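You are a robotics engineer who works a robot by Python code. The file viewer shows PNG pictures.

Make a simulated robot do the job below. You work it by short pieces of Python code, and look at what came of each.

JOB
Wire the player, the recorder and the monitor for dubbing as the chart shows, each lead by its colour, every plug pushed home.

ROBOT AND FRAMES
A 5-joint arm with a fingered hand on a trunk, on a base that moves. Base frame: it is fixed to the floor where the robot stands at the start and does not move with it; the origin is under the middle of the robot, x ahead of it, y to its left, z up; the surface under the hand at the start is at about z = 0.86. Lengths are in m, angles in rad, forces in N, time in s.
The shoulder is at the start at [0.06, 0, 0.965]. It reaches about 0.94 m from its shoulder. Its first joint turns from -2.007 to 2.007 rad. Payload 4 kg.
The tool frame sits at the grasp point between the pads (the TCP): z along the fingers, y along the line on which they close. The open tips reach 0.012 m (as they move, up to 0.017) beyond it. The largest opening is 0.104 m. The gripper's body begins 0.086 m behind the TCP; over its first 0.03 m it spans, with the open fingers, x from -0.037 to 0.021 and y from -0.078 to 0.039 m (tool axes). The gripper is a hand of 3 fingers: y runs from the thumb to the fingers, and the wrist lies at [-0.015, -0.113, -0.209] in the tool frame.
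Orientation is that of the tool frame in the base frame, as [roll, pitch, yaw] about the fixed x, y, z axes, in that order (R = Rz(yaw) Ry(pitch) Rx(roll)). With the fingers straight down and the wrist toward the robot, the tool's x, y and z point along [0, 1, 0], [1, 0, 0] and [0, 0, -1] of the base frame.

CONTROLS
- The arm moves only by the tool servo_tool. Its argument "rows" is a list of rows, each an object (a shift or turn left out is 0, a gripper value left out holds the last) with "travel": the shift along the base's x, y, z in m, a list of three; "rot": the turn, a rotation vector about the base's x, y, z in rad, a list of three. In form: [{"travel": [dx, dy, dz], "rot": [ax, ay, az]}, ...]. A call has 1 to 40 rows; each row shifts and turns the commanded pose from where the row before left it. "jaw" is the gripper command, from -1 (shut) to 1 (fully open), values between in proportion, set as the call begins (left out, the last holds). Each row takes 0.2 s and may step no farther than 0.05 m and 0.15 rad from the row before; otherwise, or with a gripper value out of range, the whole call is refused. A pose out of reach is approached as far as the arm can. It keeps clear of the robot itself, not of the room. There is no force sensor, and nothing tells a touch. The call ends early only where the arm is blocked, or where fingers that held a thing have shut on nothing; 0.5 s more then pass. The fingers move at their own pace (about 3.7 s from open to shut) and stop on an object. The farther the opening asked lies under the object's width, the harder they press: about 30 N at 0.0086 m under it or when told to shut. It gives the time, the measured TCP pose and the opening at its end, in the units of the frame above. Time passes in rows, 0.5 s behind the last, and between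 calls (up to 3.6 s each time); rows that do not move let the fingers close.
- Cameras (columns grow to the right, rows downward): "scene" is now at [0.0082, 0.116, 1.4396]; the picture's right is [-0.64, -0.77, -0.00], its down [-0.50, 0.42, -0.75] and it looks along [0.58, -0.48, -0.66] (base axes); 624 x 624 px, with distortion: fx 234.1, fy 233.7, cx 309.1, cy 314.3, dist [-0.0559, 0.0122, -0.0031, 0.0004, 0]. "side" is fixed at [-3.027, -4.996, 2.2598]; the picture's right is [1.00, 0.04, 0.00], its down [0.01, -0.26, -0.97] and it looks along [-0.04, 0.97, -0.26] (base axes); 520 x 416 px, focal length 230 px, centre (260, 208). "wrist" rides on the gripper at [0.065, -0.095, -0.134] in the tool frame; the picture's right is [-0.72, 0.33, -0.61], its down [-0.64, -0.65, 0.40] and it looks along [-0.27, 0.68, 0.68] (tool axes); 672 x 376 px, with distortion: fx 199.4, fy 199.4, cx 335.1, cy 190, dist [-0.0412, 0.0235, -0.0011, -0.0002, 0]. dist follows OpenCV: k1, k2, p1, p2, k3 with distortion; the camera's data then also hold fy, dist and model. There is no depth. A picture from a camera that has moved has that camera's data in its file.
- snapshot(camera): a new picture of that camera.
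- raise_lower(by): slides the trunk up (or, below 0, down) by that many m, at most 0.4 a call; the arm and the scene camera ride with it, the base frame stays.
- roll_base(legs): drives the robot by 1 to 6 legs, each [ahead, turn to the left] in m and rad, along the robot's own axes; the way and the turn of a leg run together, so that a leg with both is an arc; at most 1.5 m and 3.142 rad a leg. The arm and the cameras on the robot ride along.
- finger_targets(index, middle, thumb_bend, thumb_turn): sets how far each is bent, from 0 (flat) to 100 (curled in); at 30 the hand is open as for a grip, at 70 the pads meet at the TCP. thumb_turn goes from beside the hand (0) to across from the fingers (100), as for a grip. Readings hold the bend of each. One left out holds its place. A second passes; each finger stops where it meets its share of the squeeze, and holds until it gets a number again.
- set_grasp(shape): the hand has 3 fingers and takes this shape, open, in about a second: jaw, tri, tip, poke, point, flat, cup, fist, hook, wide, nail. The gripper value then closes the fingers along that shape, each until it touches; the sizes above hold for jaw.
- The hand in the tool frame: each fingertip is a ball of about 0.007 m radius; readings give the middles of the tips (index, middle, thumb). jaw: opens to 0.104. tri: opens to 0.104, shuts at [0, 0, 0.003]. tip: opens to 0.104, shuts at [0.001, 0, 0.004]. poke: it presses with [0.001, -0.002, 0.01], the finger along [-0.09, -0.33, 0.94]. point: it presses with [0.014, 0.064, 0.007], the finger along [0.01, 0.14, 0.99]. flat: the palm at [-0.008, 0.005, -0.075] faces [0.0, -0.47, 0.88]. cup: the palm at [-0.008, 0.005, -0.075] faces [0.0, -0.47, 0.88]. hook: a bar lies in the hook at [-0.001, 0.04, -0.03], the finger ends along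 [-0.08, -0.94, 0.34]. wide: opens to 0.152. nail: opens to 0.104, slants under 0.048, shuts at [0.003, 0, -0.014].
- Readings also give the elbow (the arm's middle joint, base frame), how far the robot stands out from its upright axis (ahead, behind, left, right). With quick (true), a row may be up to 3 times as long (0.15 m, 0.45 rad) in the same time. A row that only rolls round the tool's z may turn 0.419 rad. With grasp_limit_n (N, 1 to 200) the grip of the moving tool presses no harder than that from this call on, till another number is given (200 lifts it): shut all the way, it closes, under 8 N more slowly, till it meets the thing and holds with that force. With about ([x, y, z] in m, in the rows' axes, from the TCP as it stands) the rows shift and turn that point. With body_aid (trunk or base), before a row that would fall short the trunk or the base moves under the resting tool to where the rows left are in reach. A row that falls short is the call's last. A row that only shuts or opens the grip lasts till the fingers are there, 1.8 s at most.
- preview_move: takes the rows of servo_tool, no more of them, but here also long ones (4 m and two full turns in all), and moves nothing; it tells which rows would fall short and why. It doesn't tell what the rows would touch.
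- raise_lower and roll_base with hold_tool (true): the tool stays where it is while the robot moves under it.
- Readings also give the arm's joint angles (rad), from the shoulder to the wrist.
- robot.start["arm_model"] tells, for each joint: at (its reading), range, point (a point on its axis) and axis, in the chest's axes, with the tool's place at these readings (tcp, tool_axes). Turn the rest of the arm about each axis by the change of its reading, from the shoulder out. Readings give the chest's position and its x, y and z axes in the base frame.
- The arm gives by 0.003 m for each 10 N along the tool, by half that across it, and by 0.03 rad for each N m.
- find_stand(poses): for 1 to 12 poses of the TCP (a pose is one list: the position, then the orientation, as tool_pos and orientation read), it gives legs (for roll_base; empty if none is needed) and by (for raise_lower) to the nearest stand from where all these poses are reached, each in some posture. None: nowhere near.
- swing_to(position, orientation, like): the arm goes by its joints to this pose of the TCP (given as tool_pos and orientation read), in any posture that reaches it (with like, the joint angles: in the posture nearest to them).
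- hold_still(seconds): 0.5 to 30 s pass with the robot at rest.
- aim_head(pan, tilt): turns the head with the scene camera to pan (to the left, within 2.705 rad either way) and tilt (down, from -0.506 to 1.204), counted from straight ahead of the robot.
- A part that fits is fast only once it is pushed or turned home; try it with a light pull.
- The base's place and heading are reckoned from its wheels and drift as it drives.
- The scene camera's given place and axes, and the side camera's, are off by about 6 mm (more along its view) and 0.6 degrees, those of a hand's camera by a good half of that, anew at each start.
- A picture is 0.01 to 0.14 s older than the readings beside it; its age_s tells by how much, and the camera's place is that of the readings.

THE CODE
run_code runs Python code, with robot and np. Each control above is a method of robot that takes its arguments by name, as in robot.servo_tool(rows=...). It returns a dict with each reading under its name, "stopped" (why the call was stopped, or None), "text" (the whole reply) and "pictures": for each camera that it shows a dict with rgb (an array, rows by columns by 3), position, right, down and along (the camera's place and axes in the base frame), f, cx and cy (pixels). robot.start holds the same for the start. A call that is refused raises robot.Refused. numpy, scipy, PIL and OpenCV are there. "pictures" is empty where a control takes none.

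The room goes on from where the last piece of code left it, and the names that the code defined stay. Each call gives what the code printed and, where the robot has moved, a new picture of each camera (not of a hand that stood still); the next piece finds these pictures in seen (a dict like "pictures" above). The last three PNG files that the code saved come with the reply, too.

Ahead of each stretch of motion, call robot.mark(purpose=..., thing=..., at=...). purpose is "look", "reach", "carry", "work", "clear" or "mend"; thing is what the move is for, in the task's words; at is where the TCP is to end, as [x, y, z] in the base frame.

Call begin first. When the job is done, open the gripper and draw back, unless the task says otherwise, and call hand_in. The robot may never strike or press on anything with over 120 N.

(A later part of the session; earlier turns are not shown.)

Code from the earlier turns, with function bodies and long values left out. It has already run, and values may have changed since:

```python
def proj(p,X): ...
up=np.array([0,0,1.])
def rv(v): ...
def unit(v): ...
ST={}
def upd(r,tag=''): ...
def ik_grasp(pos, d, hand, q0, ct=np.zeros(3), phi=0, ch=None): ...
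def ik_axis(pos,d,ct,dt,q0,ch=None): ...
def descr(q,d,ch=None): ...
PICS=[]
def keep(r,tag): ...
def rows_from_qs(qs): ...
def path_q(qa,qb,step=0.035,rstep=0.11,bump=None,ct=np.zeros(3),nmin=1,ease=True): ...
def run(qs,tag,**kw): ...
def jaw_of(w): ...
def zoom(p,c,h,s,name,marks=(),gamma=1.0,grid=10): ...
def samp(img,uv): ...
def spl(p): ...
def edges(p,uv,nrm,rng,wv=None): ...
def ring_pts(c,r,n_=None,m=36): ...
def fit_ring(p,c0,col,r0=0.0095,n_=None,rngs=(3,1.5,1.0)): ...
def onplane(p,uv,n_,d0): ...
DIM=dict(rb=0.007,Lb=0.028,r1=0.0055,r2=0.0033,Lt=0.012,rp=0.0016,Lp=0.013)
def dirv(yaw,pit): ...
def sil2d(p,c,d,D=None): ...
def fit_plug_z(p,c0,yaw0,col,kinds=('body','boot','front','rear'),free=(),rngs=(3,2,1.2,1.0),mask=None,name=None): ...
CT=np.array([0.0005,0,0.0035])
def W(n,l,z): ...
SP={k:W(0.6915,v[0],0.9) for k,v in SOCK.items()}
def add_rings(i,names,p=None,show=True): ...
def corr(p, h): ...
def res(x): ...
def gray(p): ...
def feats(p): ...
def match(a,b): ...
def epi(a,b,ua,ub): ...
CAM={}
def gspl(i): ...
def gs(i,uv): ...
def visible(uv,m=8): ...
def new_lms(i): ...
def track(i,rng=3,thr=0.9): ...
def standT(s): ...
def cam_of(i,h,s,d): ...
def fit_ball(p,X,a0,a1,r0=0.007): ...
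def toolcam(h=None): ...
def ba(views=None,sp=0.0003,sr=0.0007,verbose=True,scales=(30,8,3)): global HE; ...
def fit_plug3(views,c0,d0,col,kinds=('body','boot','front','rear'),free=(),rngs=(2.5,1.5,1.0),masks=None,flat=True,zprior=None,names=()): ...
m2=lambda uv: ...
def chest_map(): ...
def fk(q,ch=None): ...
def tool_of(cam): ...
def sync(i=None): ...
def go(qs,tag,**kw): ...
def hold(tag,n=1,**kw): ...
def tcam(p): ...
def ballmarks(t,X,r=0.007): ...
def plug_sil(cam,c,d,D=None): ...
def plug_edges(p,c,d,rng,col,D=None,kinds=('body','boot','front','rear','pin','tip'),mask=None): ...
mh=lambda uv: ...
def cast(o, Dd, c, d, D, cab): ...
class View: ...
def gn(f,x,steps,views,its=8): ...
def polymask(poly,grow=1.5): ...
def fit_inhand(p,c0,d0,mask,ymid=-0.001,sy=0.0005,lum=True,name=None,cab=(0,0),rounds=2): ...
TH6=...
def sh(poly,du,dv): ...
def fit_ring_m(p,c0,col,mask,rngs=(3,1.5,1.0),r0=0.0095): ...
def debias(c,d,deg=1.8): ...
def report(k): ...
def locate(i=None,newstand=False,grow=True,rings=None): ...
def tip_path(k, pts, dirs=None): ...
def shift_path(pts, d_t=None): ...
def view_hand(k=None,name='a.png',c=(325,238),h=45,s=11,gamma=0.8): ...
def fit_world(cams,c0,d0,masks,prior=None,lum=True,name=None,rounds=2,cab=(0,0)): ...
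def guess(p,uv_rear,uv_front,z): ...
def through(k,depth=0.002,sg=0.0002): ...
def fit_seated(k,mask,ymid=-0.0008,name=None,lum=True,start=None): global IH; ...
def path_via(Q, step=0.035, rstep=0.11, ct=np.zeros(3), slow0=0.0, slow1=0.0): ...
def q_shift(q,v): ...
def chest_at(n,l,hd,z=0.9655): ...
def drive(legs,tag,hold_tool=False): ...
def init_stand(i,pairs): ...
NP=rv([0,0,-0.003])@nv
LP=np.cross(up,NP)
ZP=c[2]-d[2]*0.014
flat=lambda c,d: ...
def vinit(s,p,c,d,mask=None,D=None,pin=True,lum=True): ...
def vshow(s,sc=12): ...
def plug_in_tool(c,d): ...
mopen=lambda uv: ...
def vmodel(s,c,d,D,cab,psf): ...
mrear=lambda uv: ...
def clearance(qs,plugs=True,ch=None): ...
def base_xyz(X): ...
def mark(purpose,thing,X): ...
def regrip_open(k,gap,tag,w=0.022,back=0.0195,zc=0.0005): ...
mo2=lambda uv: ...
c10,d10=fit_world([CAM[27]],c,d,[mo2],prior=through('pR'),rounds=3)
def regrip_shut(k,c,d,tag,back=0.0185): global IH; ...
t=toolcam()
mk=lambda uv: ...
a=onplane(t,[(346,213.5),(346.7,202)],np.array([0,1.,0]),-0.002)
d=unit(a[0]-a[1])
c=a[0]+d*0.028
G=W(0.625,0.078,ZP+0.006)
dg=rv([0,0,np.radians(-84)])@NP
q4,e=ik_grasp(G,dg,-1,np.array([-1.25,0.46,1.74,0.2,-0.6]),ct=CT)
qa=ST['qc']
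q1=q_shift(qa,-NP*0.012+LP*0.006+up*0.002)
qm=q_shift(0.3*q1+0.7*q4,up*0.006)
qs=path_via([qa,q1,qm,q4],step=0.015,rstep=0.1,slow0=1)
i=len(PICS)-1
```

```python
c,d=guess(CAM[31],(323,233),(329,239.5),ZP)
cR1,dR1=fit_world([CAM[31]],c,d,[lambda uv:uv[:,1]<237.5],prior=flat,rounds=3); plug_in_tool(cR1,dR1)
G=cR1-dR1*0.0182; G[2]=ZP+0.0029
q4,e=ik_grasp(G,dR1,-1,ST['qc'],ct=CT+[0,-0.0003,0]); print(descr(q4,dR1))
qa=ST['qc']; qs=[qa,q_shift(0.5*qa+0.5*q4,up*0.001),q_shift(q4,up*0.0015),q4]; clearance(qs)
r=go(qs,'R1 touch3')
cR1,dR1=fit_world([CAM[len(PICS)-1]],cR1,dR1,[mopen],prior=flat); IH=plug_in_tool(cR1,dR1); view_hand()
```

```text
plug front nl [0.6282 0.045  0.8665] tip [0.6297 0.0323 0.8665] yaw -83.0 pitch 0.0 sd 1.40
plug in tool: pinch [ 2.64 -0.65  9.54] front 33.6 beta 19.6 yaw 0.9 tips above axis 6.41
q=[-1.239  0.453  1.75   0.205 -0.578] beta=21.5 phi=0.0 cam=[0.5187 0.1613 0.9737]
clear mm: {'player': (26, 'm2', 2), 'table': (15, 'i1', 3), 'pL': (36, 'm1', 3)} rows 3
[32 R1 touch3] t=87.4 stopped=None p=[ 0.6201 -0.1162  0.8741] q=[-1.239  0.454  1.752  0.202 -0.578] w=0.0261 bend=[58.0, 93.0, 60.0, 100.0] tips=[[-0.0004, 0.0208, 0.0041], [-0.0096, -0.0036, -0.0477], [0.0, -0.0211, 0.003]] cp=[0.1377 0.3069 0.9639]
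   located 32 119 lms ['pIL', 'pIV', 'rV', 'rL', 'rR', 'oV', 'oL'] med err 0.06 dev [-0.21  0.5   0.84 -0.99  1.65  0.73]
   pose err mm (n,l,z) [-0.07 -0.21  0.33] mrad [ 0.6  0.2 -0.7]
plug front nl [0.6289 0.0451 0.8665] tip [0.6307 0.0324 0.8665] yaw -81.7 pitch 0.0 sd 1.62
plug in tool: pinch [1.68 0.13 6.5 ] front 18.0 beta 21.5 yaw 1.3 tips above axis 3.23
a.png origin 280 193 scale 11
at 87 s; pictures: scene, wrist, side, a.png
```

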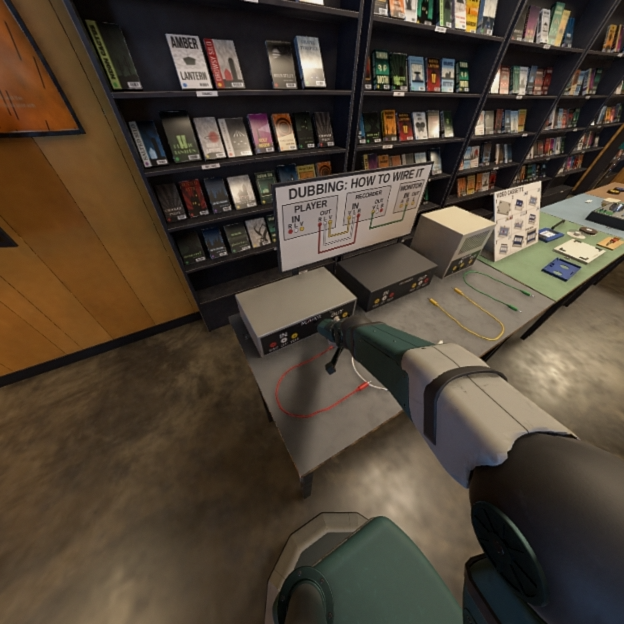

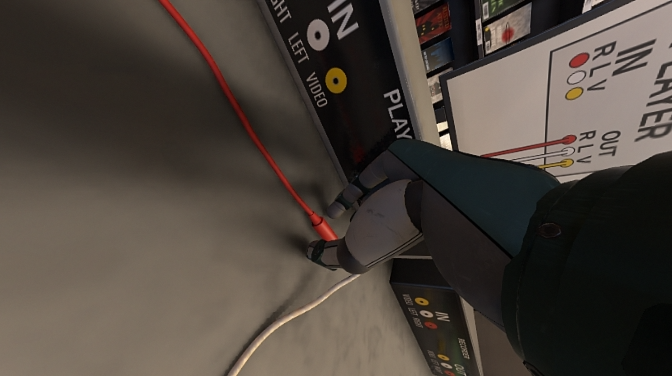

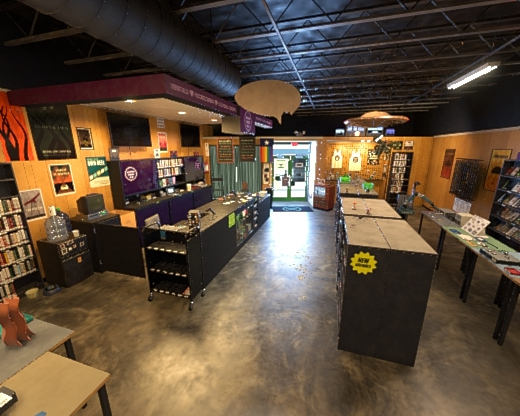

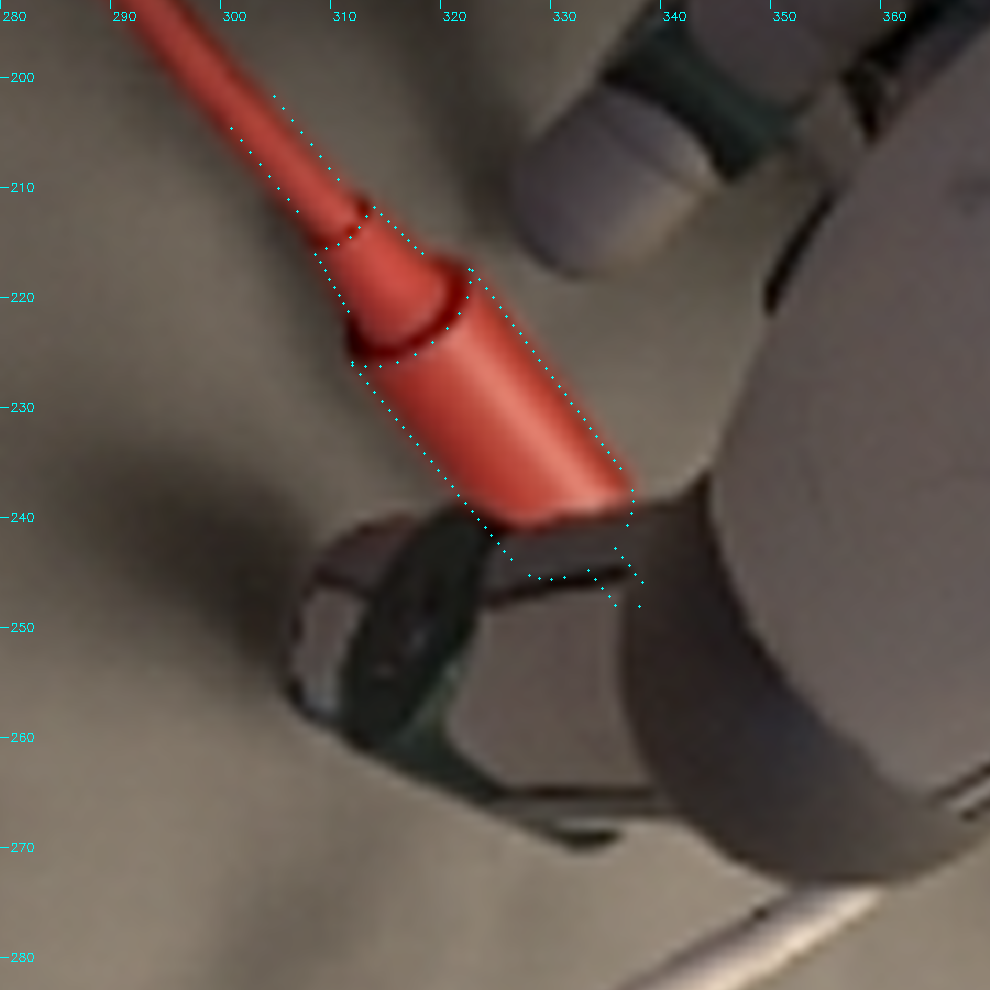

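```python
r=hold('R1 shut3',jaw=-1,grasp_limit_n=8)
IH=fit_inhand(PICS[-1]['w'],IH[0]-IH[1]*0.001,IH[1],polymask(sh(TH6,1,1.5)),ymid=-0.0002,sy=0.00005,rounds=3); view_hand(name='b.png')
assert abs(IH[1][1])<0.12 and ST['w']>0.006
tip_t=IH[0]+IH[1]*DIM['Lp']
qa=ST['qc']; q1=q_shift(qa,up*0.02-NP*0.002+LP*0.007)
qb,e=ik_axis(SP['pR']-NP*0.006+LP*0.001,NP,tip_t,IH[1],np.array([-1.27,0.74,1.1,1.0,-2.08])); print(e,descr(qb,NP))
qs=path_via([qa,q1,qb],step=0.02,rstep=0.1,slow0=1.5); clearance(qs)
mark('carry','red lead, first plug',fk(qb)[0])
r=go(qs,'R1 pre3'); report('pR'); view_hand('pR')
IH=fit_inhand(PICS[-1]['w'],*IH,polymask(sh(TH6,0.5,1)),ymid=-0.0003,sy=0.00005,rounds=3); report('pR')
```

```text
[33 R1 shut3] t=89.1 stopped=None p=[ 0.6197 -0.1163  0.8743] q=[-1.239  0.454  1.754  0.201 -0.578] w=0.0066 bend=[67.0, 97.0, 66.0, 100.0] tips=[[0.0013, 0.0087, 0.0039], [-0.0083, -0.0037, -0.053], [0.0001, -0.0124, 0.0031]] cp=[0.1376 0.3069 0.9638]
   located 33 124 lms ['pIL', 'pIV', 'rV', 'rL', 'rR', 'oV', 'oL'] med err 0.06 dev [-0.26  0.44  0.67 -1.03  1.63  0.68]
in hand: pinch pt mm [ 2.55 -0.2   8.11] front 18.5 d [-0.9117  0.0569  0.4068] beta 24.0 yaw 3.3 tip mm [-25.97   1.58  20.84] tip px [335.6066 247.5243] sd 1.32 sig [0.09 0.02 0.04 0.37 0.12]
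b.png origin 280 193 scale 11
4.541295178501286e-12 q=[-1.294  0.57   1.408  0.781 -2.08 ] beta=24.0 phi=44.8 cam=[0.5347 0.0639 1.0368]
clear mm: {'player': (18, 'm2', 16), 'table': (16, 'i1', 0), 'pL': (19, 't0', 23)} rows 23
[34 R1 pre3] t=94.2 stopped=None p=[ 0.6454 -0.1285  0.9056] q=[-1.297  0.567  1.422  0.766 -2.08 ] w=0.0063 bend=[67.0, 98.0, 66.0, 100.0] tips=[[0.0013, 0.0087, 0.0039], [-0.0091, -0.004, -0.0548], [0.0016, -0.0121, 0.0032]] cp=[0.1376 0.307  0.9639]
   located 34 29 lms ['pV'] med err 0.16 dev [-0.16  0.32  0.38  0.12 -0.44 -1.04]
   pose err mm (n,l,z) [-0.06  1.47 -0.68] mrad [-2.1 -4.1  3.3]
tip rel pR: n -6.01 l 2.57 z -0.53 mm; yaw 0.2 pitch 0.3 deg
a.png origin 280 193 scale 11
in hand: pinch pt mm [ 2.23 -0.3   7.79] front 18.2 d [-0.927  -0.0698  0.3686] beta 21.6 yaw -4.0 tip mm [-26.52  -2.47  19.22] tip px [335.6856 251.0447] sd 1.57 sig [0.06 0.02 0.03 0.23 0.11]
tip rel pR: n -6.41 l 0.92 z 3.53 mm; yaw -3.3 pitch 7.1 deg
at 94 s; pictures: scene, wrist, side, b.png, a.png
```

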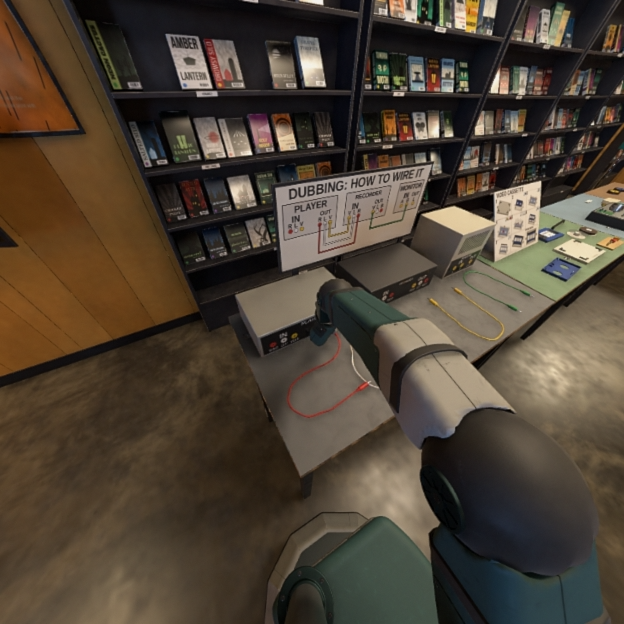

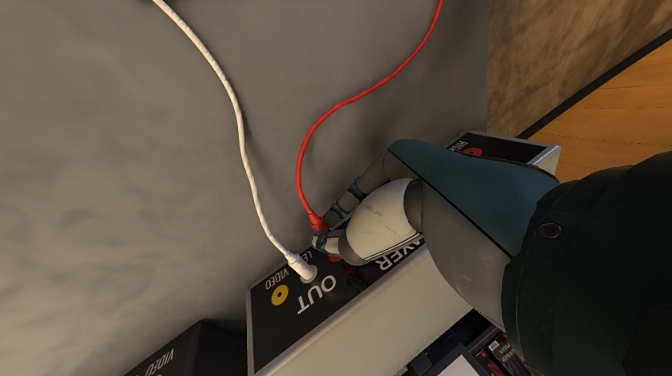

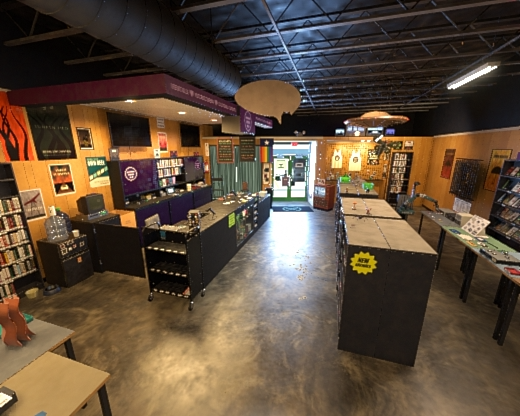

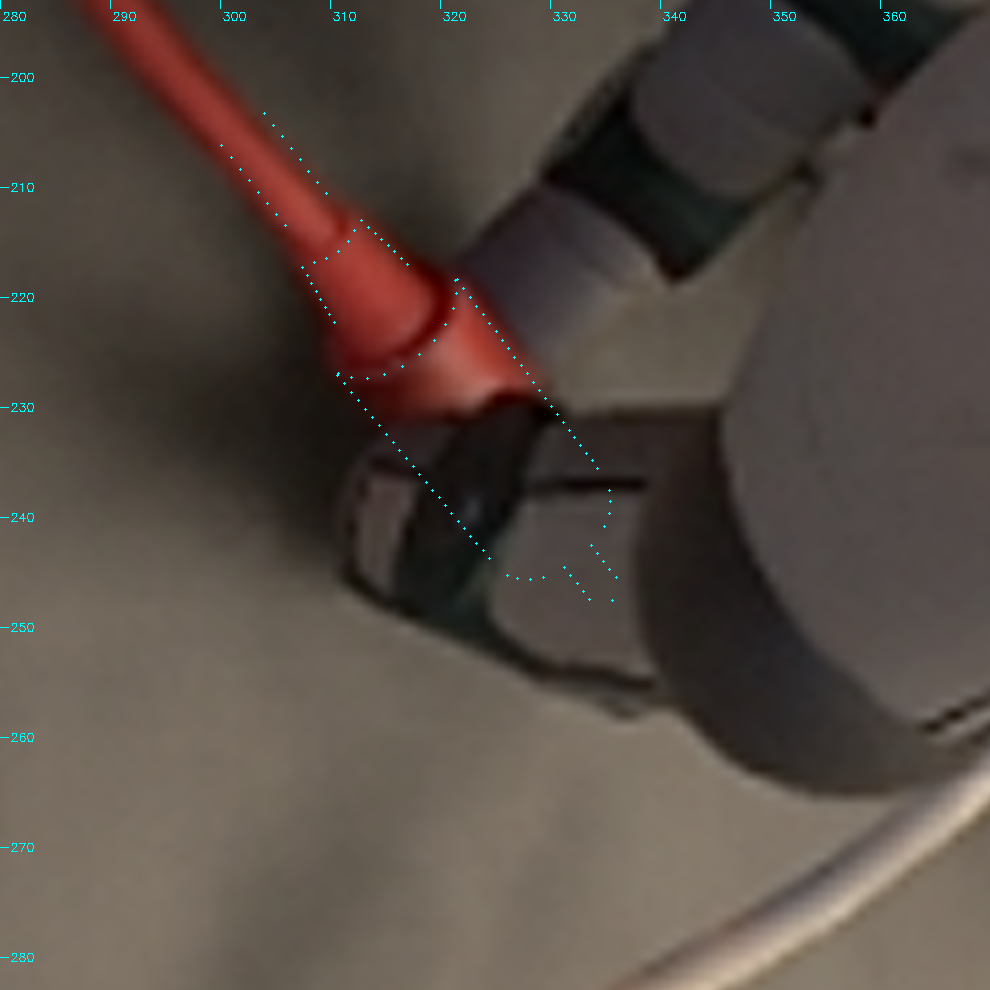

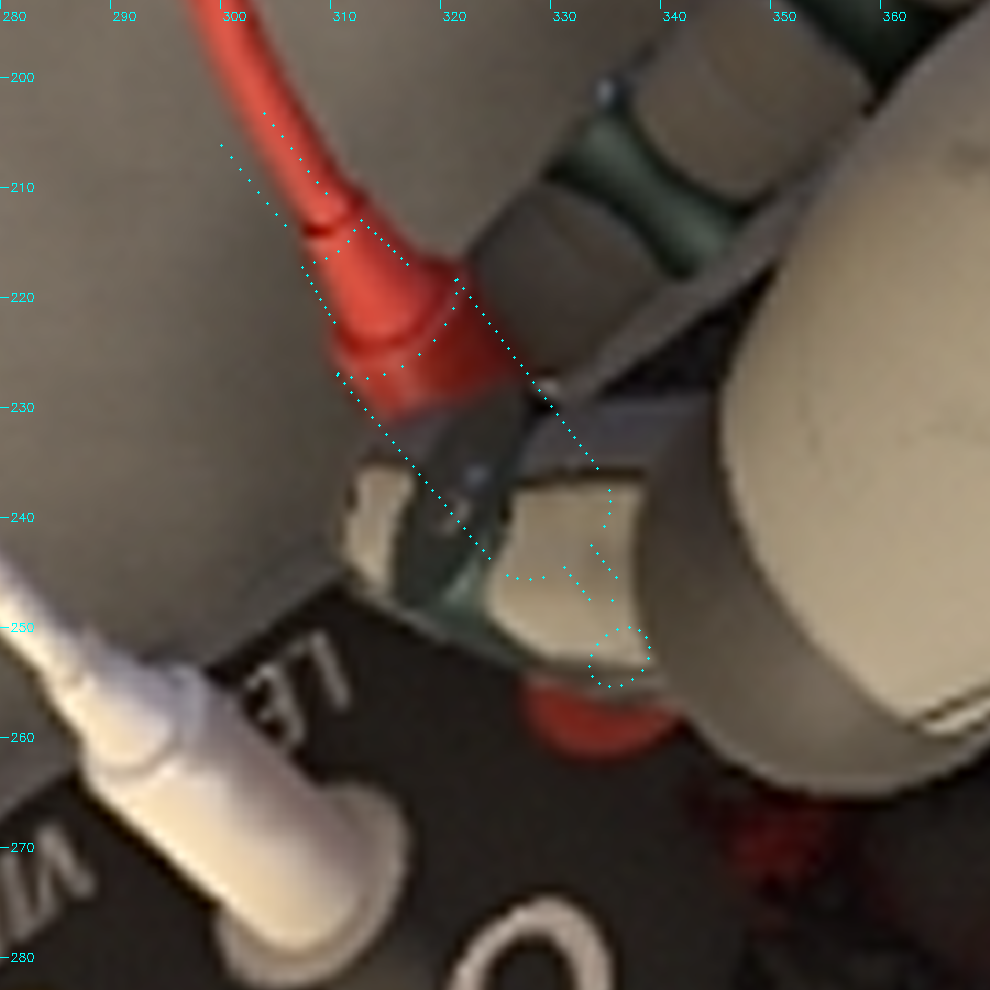

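```python
YM=-0.0018; MK=polymask(sh(TH6,0,2.3))
IH=fit_inhand(PICS[-1]['w'],*IH,MK,ymid=YM,sy=0.00005,rounds=2); report('pR')
mark('work','red plug into player OUT R',ST['P']+NP*0.02)
dnow=ST['RR']@IH[1]
r=go(tip_path('pR',[(-5,0.3,1.5),(-2,0,0)],[unit(dnow+NP),NP]),'R1 near3'); report('pR')
IH=fit_inhand(PICS[-1]['w'],*IH,MK,ymid=YM,sy=0.00005,rounds=1); report('pR'); view_hand('pR')
```

```text
in hand: pinch pt mm [ 1.76 -1.79  6.25] front 16.6 d [-0.9199 -0.0486  0.3891] beta 22.9 yaw -2.8 tip mm [-25.3   -3.22  17.69] tip px [335.4796 250.6981] sd 1.58 sig [0.07 0.02 0.03 0.24 0.11]
tip rel pR: n -8.20 l 1.08 z 4.61 mm; yaw -3.3 pitch 5.3 deg
[35 R1 near3] t=95.0 stopped=None p=[ 0.6516 -0.1337  0.9031] q=[-1.293  0.635  1.292  0.916 -2.142] w=0.0063 bend=[67.0, 98.0, 66.0, 100.0] tips=[[0.0013, 0.0087, 0.0039], [-0.0091, -0.004, -0.0548], [0.0016, -0.0121, 0.0032]] cp=[0.1383 0.3069 0.9653]
   located 35 29 lms ['pV'] med err 0.09 dev [-0.68  0.31  0.4  -0.25 -1.12 -1.04]
   pose err mm (n,l,z) [ 0.38 -0.83  0.17] mrad [ 0.4 -2.6 -4.4]
tip rel pR: n -1.64 l -0.95 z 0.24 mm; yaw -0.2 pitch 0.1 deg
in hand: pinch pt mm [ 1.68 -1.8   6.21] front 17.1 d [-0.9328 -0.082   0.3511] beta 20.6 yaw -4.7 tip mm [-26.2   -4.25  16.71] tip px [336.4539 251.9479] sd 1.59 sig [0.07 0.02 0.03 0.28 0.11]
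tip rel pR: n -1.14 l -0.79 z 1.84 mm; yaw 0.0 pitch 3.1 deg
a.png origin 280 193 scale 11
at 95 s; pictures: scene, wrist, side, a.png
```

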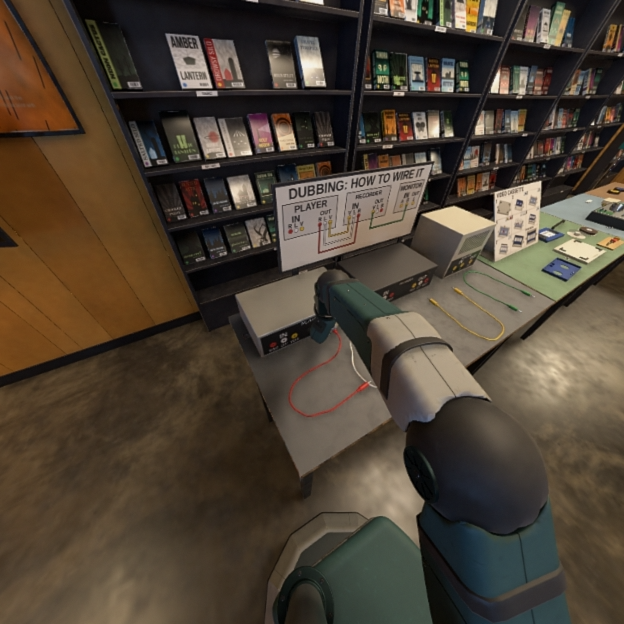

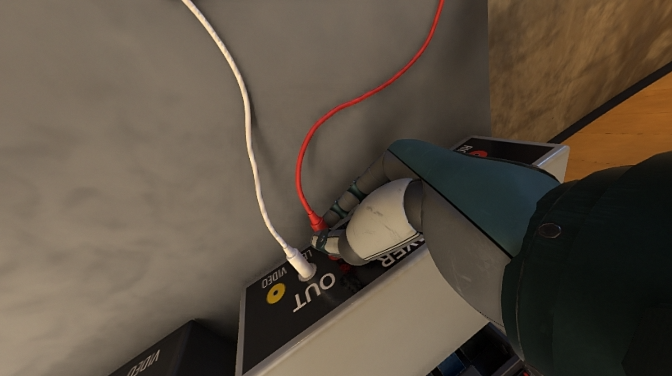

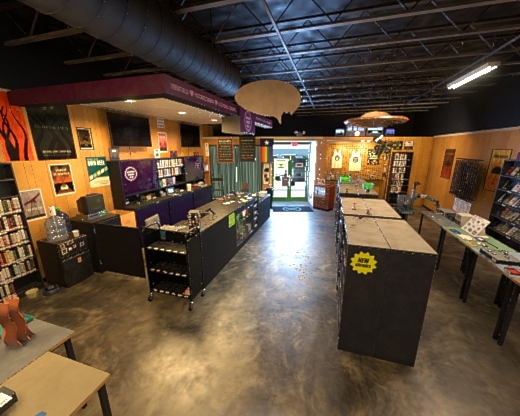

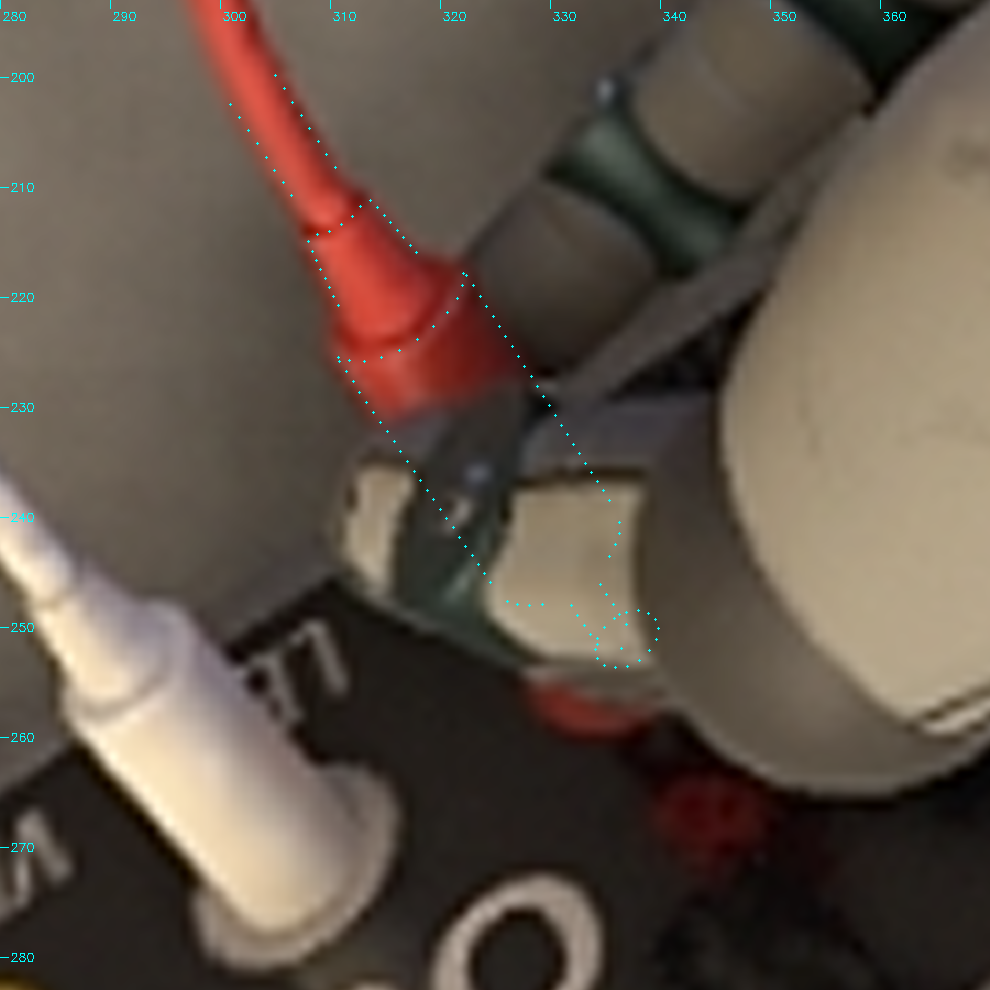

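```python
from scipy.optimize import brentq
def set_beta(ih,beta):
    a=brentq(lambda a:np.degrees(np.arcsin(debias(*ih,a)[1][2]))-beta,-12,12); return debias(*ih,a)
IH=set_beta(IH,21.5); report('pR')
r=go(tip_path('pR',[(-0.8,0.1,0.2),(0.5,0.1,0.2),(2.5,0.1,0.2),(4.8,0.1,0.2)],[ST['RR']@IH[1]]*4),'R1 half3'); report('pR'); view_hand('pR')
a=fit_inhand(PICS[-1]['w'],*IH,MK,ymid=YM,sy=0.00005,rounds=2); IH=a; report('pR')
ol,oz,gap=fit_seated('pR',polymask(sh(TH6,0,1.5)),ymid=YM)
```

```text
tip rel pR: n -1.10 l -0.82 z 0.90 mm; yaw -0.0 pitch 1.9 deg
[36 R1 half3] t=96.2 stopped=None p=[ 0.6563 -0.1343  0.9031] q=[-1.297  0.654  1.265  0.925 -2.135] w=0.0058 bend=[67.0, 98.0, 67.0, 100.0] tips=[[0.0013, 0.0087, 0.0039], [-0.0091, -0.004, -0.0548], [0.0016, -0.0121, 0.0032]] cp=[0.1378 0.3071 0.9652]
   located 36 32 lms ['pV'] med err 0.09 dev [ 0.02  0.18 -0.55 -0.99  0.23 -0.22]
   pose err mm (n,l,z) [-0.87 -0.09 -0.44] mrad [-0.1 -0.4 -1.9]
tip rel pR: n 3.92 l -0.05 z -0.22 mm; yaw -0.2 pitch 1.9 deg
a.png origin 280 193 scale 11
in hand: pinch pt mm [ 1.66 -1.8   6.44] front 16.1 d [-0.9453 -0.1024  0.3098] beta 18.0 yaw -5.9 tip mm [-25.62  -4.75  15.38] tip px [336.7019 251.7976] sd 1.58 sig [0.06 0.02 0.02 0.21 0.1 ]
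tip rel pR: n 2.86 l 0.29 z 1.81 mm; yaw 0.8 pitch 5.7 deg
plug front nl [0.6819 0.0512 0.9001] tip [0.6946 0.0513 0.9007] yaw 0.4 pitch 2.8 sd 1.60
pinch [ 2.4203 -1.6042  6.4233] front 16.4 GAP 10.22 mm pinch off axis l -0.18 z -1.39
at 96 s; pictures: scene, wrist, side, a.png
```

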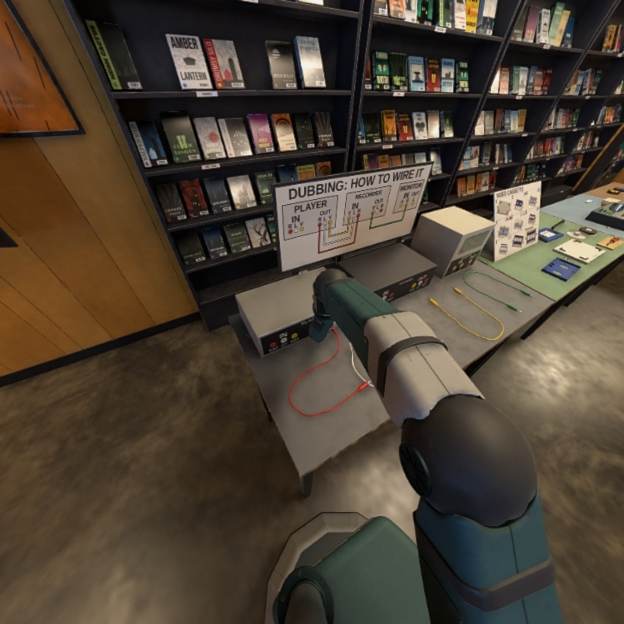

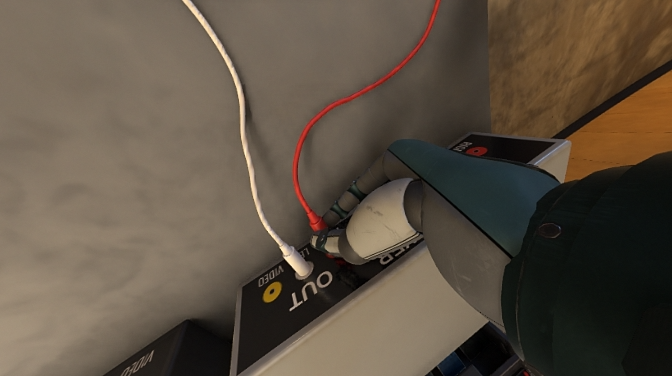

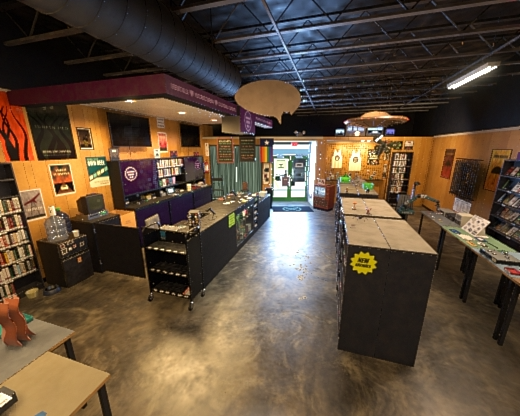

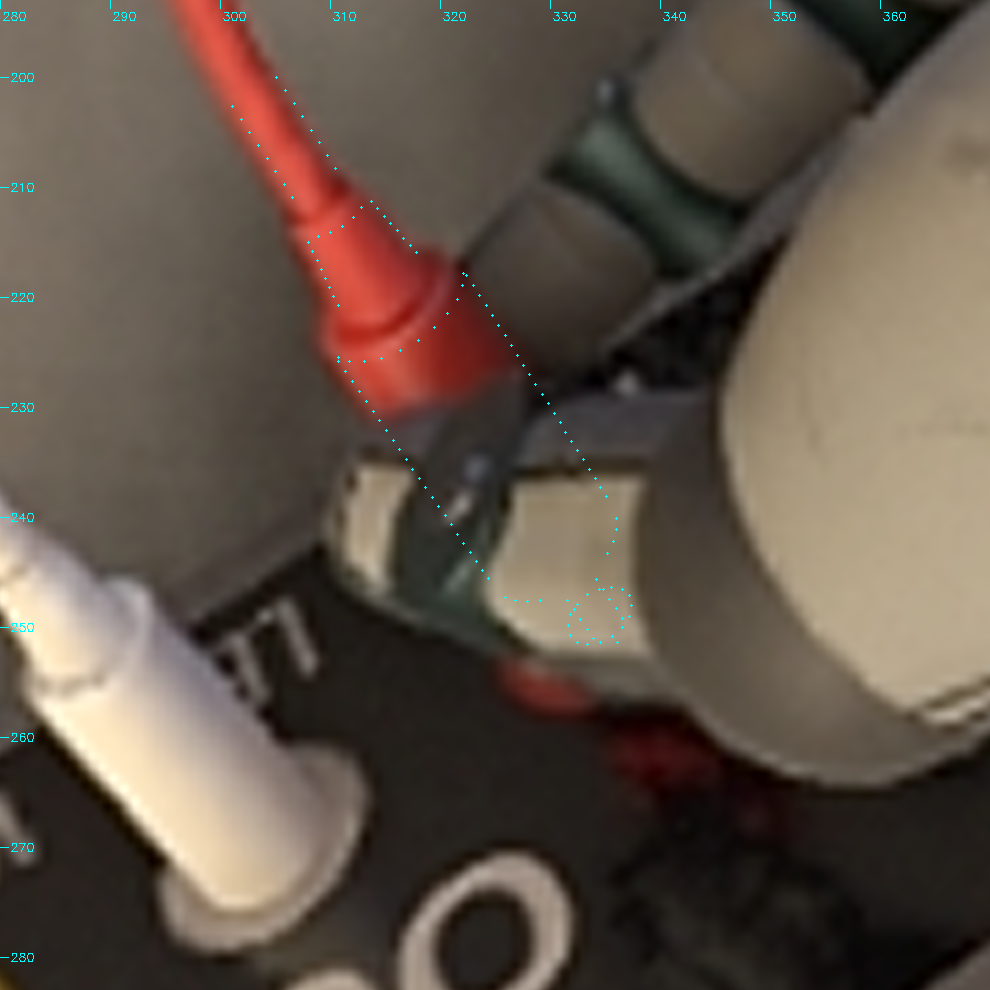

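```python
r=go(shift_path([(0.8,0,0.3),(1.5,0,0.4)]),'R1 nudge')
ol,oz,gap=fit_seated('pR',polymask(sh(TH6,0,1.0)),ymid=YM); view_hand('pR','b.png')
r=regrip_open('pR',0.0097,'R1 regrip3',w=0.021,back=0.0215,zc=0.0)
i=len(PICS)-1; zoom(CAM[i],(322,232),40,12,'a.png',marks=sil2d(CAM[i],c10,d10)[0],gamma=0.8);
c10,d10=fit_world([CAM[i]],c10,d10,[mo2],prior=through('pR'),rounds=3); IH=plug_in_tool(c10,d10); print((SP['pR']-c10)@NP)
```

```text
[37 R1 nudge] t=97.1 stopped=None p=[ 0.6568 -0.1337  0.9034] q=[-1.297  0.656  1.258  0.927 -2.135] w=0.0059 bend=[68.0, 100.0, 67.0, 100.0] tips=[[0.0014, 0.0093, 0.0037], [-0.0089, -0.0017, -0.0583], [0.0016, -0.0121, 0.0032]] cp=[0.1378 0.3071 0.9653]
   located 37 32 lms ['pV'] med err 0.10 dev [-0.05 -0.56 -0.39 -0.31 -0.94  0.23]
   pose err mm (n,l,z) [-0.47  0.29  0.24] mrad [-0.4 -0.4  0.1]
plug front nl [0.6826 0.0513 0.9003] tip [0.6954 0.0513 0.9007] yaw 0.3 pitch 2.0 sd 1.59
pinch [ 2.5717 -1.636   6.7073] front 16.1 GAP 9.49 mm pinch off axis l -0.14 z -0.95
b.png origin 280 193 scale 11
clear mm: {'player': (16, 't0', 0), 'table': (24, 'i1', 2), 'pL': (11, 't0', 2)} rows 2
[38 R1 regrip3] t=98.8 stopped=None p=[ 0.6525 -0.1382  0.901 ] q=[-1.286  0.646  1.288  0.899 -2.138] w=0.0228 bend=[61.0, 94.0, 62.0, 100.0] tips=[[0.0, 0.018, 0.0035], [-0.008, -0.004, -0.0492], [-0.0005, -0.0175, 0.0032]] cp=[0.1382 0.307  0.9652]
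   located 38 37 lms ['pV'] med err 0.11 dev [ 0.31  1.03 -0.1  -1.2   0.49  0.29]
   pose err mm (n,l,z) [ 0.83 -0.53 -0.3 ] mrad [-0.4  4.3  7.6]
a.png origin 282 192 scale 12
plug front nl [0.6853 0.0512 0.899 ] tip [0.6978 0.0513 0.9014] yaw 0.5 pitch 11.1 sd 1.57
plug in tool: pinch [0.16 3.54 4.44] front 21.6 beta 14.5 yaw -9.0 tips above axis 31.36
0.006803390288934625
at 99 s; pictures: scene, wrist, side, b.png, a.png
```

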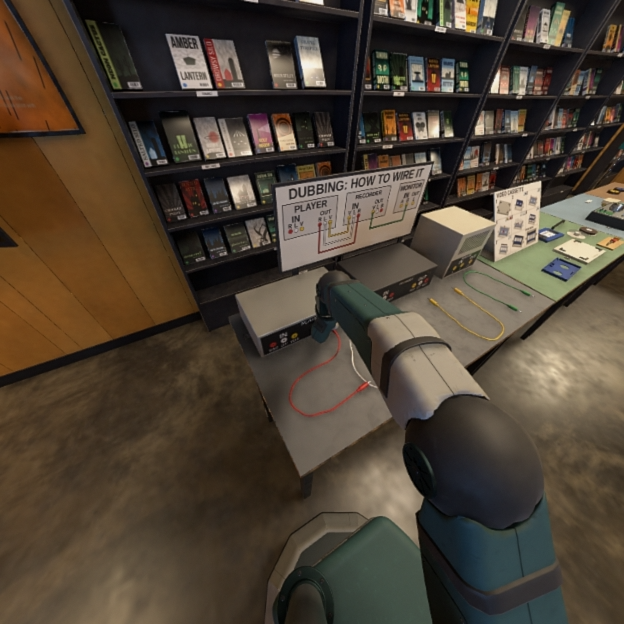

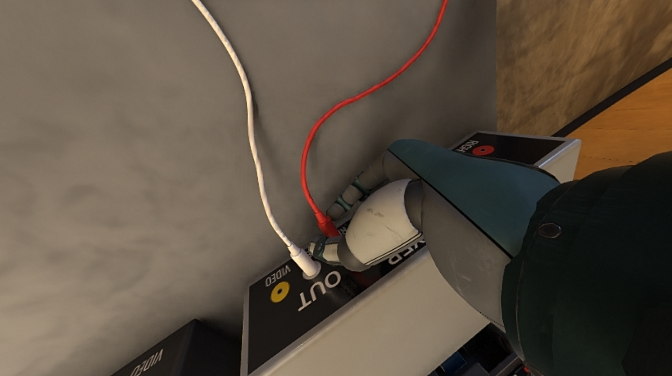

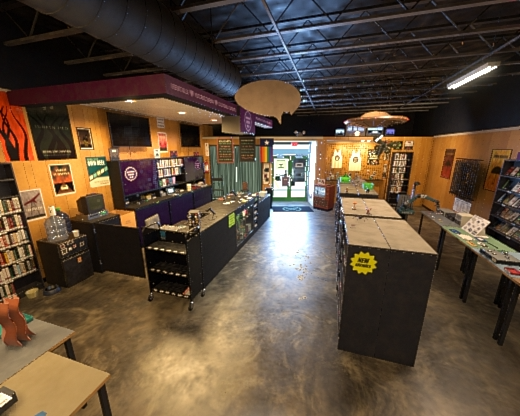

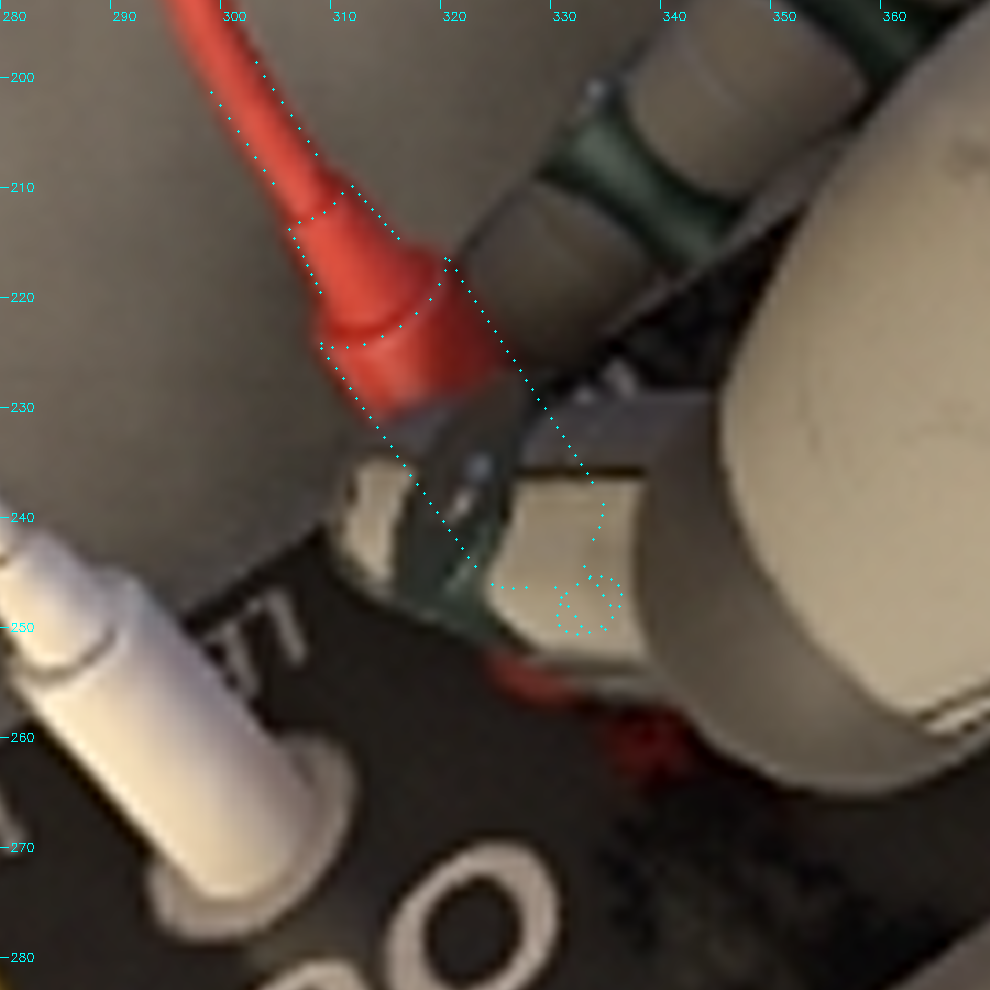

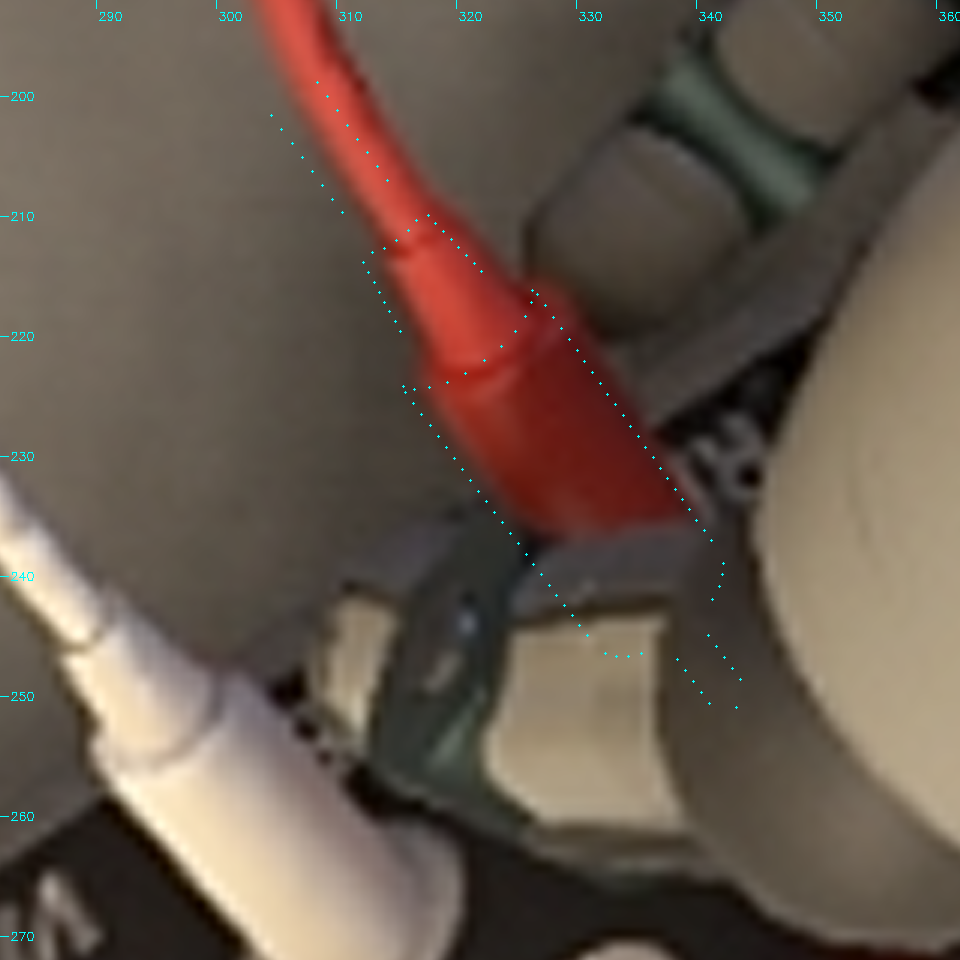

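```python
def with_gap(k,gap,sg=0.0002):
    th=through(k); return lambda c,d:th(c,d)+[((SP[k]-c)@NP-gap)/sg]
c10,d10=fit_world([CAM[i]],c10,d10,[mo2],prior=with_gap('pR',0.0092,0.00005),rounds=2); IH=plug_in_tool(c10,d10)
r=hold('R1 regrip shut3',jaw=-1,grasp_limit_n=8)
IH=(IH[0]+[0,-0.0006,0],unit(IH[1]+[0,0.06,0])); view_hand('pR')
YM=(ST['tips'][0,1]+ST['tips'][2,1])/2; print(YM)
ol,oz,gap=fit_seated('pR',polymask(sh(TH6,1,0)),ymid=YM,name='b.png')
```

```text
plug front nl [0.6829 0.0513 0.8996] tip [0.6956 0.0513 0.9008] yaw 0.4 pitch 5.3 sd 1.60
plug in tool: pinch [-0.09  1.48  2.18] front 19.5 beta 18.8 yaw -5.1 tips above axis 31.36
[39 R1 regrip shut3] t=100.3 stopped=None p=[ 0.6527 -0.138   0.9008] q=[-1.286  0.648  1.286  0.901 -2.138] w=0.0122 bend=[67.0, 96.0, 65.0, 100.0] tips=[[0.0013, 0.0115, 0.0026], [-0.0079, -0.004, -0.0522], [0.0011, -0.0113, 0.0018]] cp=[0.1382 0.307  0.9652]
   located 39 37 lms ['pV'] med err 0.12 dev [ 0.37  1.01  0.05 -1.16  0.53  0.32]
a.png origin 280 193 scale 11
0.00010000000000000026
plug front nl [0.6822 0.0514 0.9003] tip [0.695  0.0513 0.9007] yaw -0.3 pitch 2.0 sd 1.54
pinch [-0.0152  0.1894  0.4133] front 19.2 GAP 9.91 mm pinch off axis l 0.18 z -1.08
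at 100 s; pictures: scene, wrist, side, a.png, b.png
```

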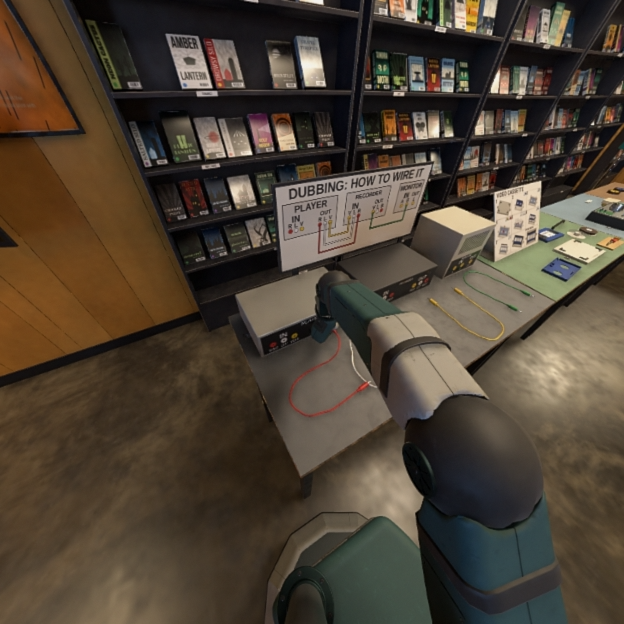

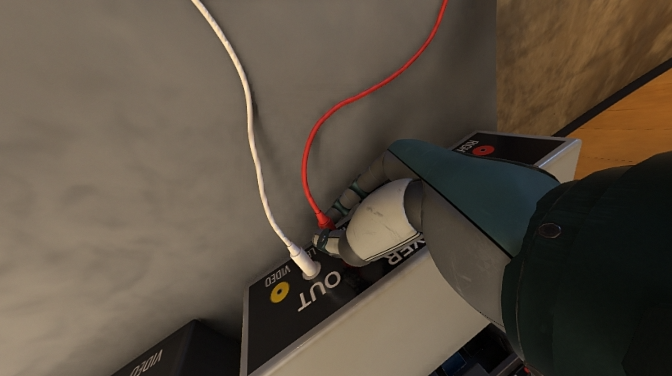

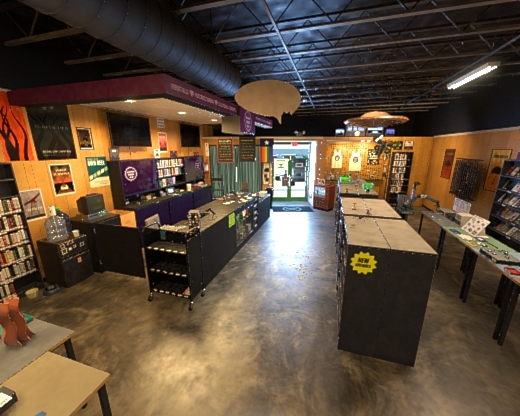

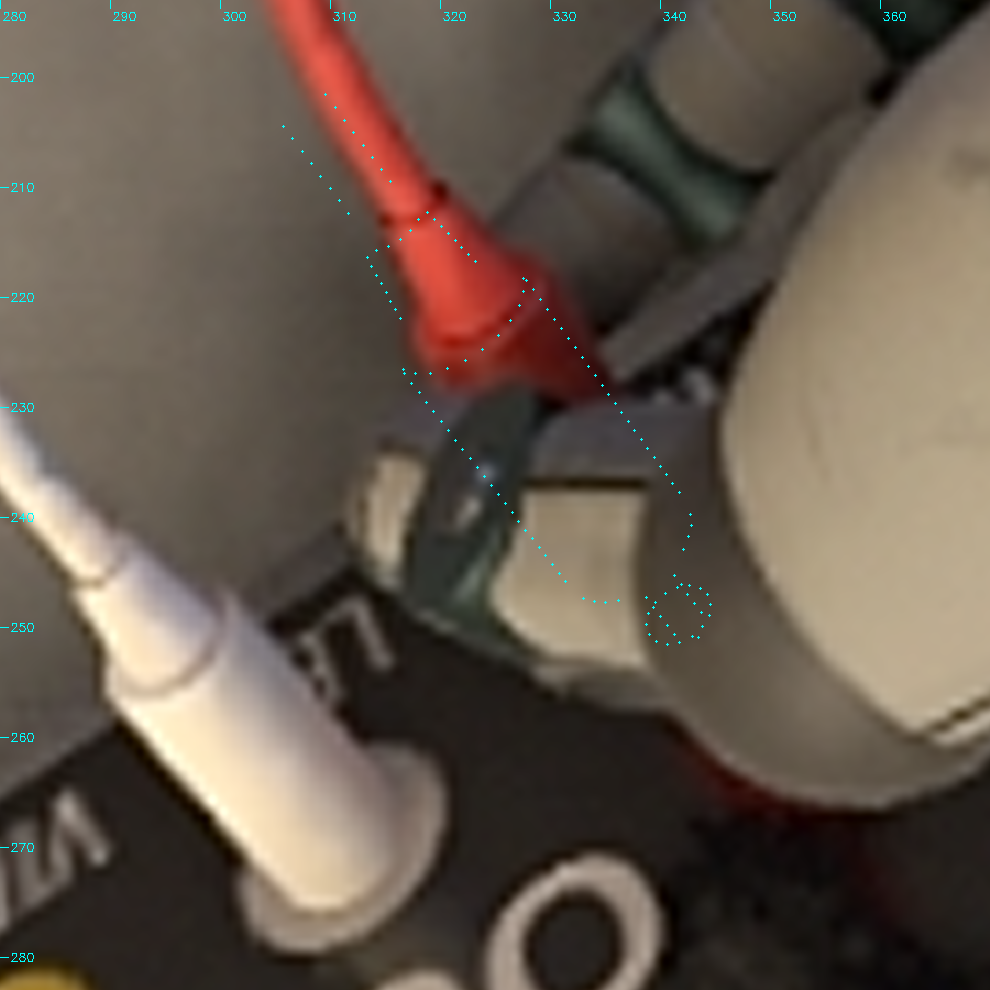

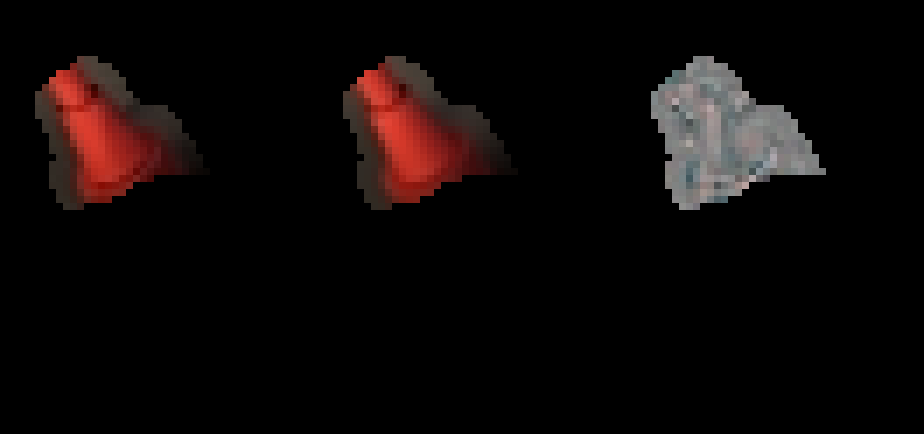

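```python
zt=ST['RR'][:,2]; zp=unit(zt-(zt@NP)*NP); o=(0,-2.9*(zp@LP),-2.9*zp[2]); print(o)
qs=shift_path([(0,0,0),o])
r=go(qs,'R1 shift',jaw=jaw_of(0.018))
i=len(PICS)-1; c10,d10=fit_world([CAM[i]],c10,d10,[lambda uv:(uv[:,1]+0.2*(uv[:,0]-330))<229.5],prior=with_gap('pR',0.0098,0.00005),rounds=2); IH=plug_in_tool(c10,d10); view_hand('pR','b.png')
r=hold('R1 regrip shut4',jaw=-1,grasp_limit_n=8)
YM=(ST['tips'][0,1]+ST['tips'][2,1])/2; print(YM)
ol,oz,gap=fit_seated('pR',polymask(sh(TH6,1,1)),ymid=YM); view_hand('pR')
```

```text
(0, np.float64(2.0167479482710666), np.float64(2.083921234870561))
[40 R1 shift] t=101.5 stopped=None p=[ 0.6516 -0.1365  0.9014] q=[-1.292  0.644  1.286  0.904 -2.135] w=0.0171 bend=[65.0, 97.0, 63.0, 100.0] tips=[[0.0009, 0.013, 0.0043], [-0.0084, -0.0051, -0.0531], [-0.0003, -0.0131, 0.002]] cp=[0.1381 0.3071 0.9652]
   located 40 33 lms ['pV'] med err 0.08 dev [ 0.17 -0.08  0.4   0.63  0.68  0.31]
   pose err mm (n,l,z) [0.1  0.39 0.11] mrad [0.9 2.1 0.5]
plug front nl [0.6823 0.0521 0.9006] tip [0.6951 0.0512 0.9007] yaw -3.9 pitch 0.5 sd 1.50
plug in tool: pinch [-0.29  0.75  1.97] front 18.4 beta 25.2 yaw -4.9 tips above axis 33.26
b.png origin 280 193 scale 11
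[41 R1 regrip shut4] t=102.6 stopped=None p=[ 0.6517 -0.1367  0.9012] q=[-1.29   0.644  1.285  0.904 -2.135] w=0.0098 bend=[67.0, 96.0, 65.0, 100.0] tips=[[0.0004, 0.0103, 0.0038], [-0.0087, -0.0026, -0.0513], [-0.0006, -0.0118, 0.0025]] cp=[0.1382 0.307  0.9653]
   located 41 34 lms ['pV'] med err 0.08 dev [ 0.13 -0.12  0.4   0.7   0.66  0.23]
-0.0007499999999999998
plug front nl [0.6821 0.0516 0.9009] tip [0.6949 0.0513 0.9007] yaw -1.3 pitch -1.0 sd 1.31
pinch [ 0.5613 -0.7585  1.8411] front 18.8 GAP 10.00 mm pinch off axis l 0.71 z 0.53
a.png origin 280 193 scale 11
at 103 s; pictures: scene, wrist, side, b.png, a.png
```

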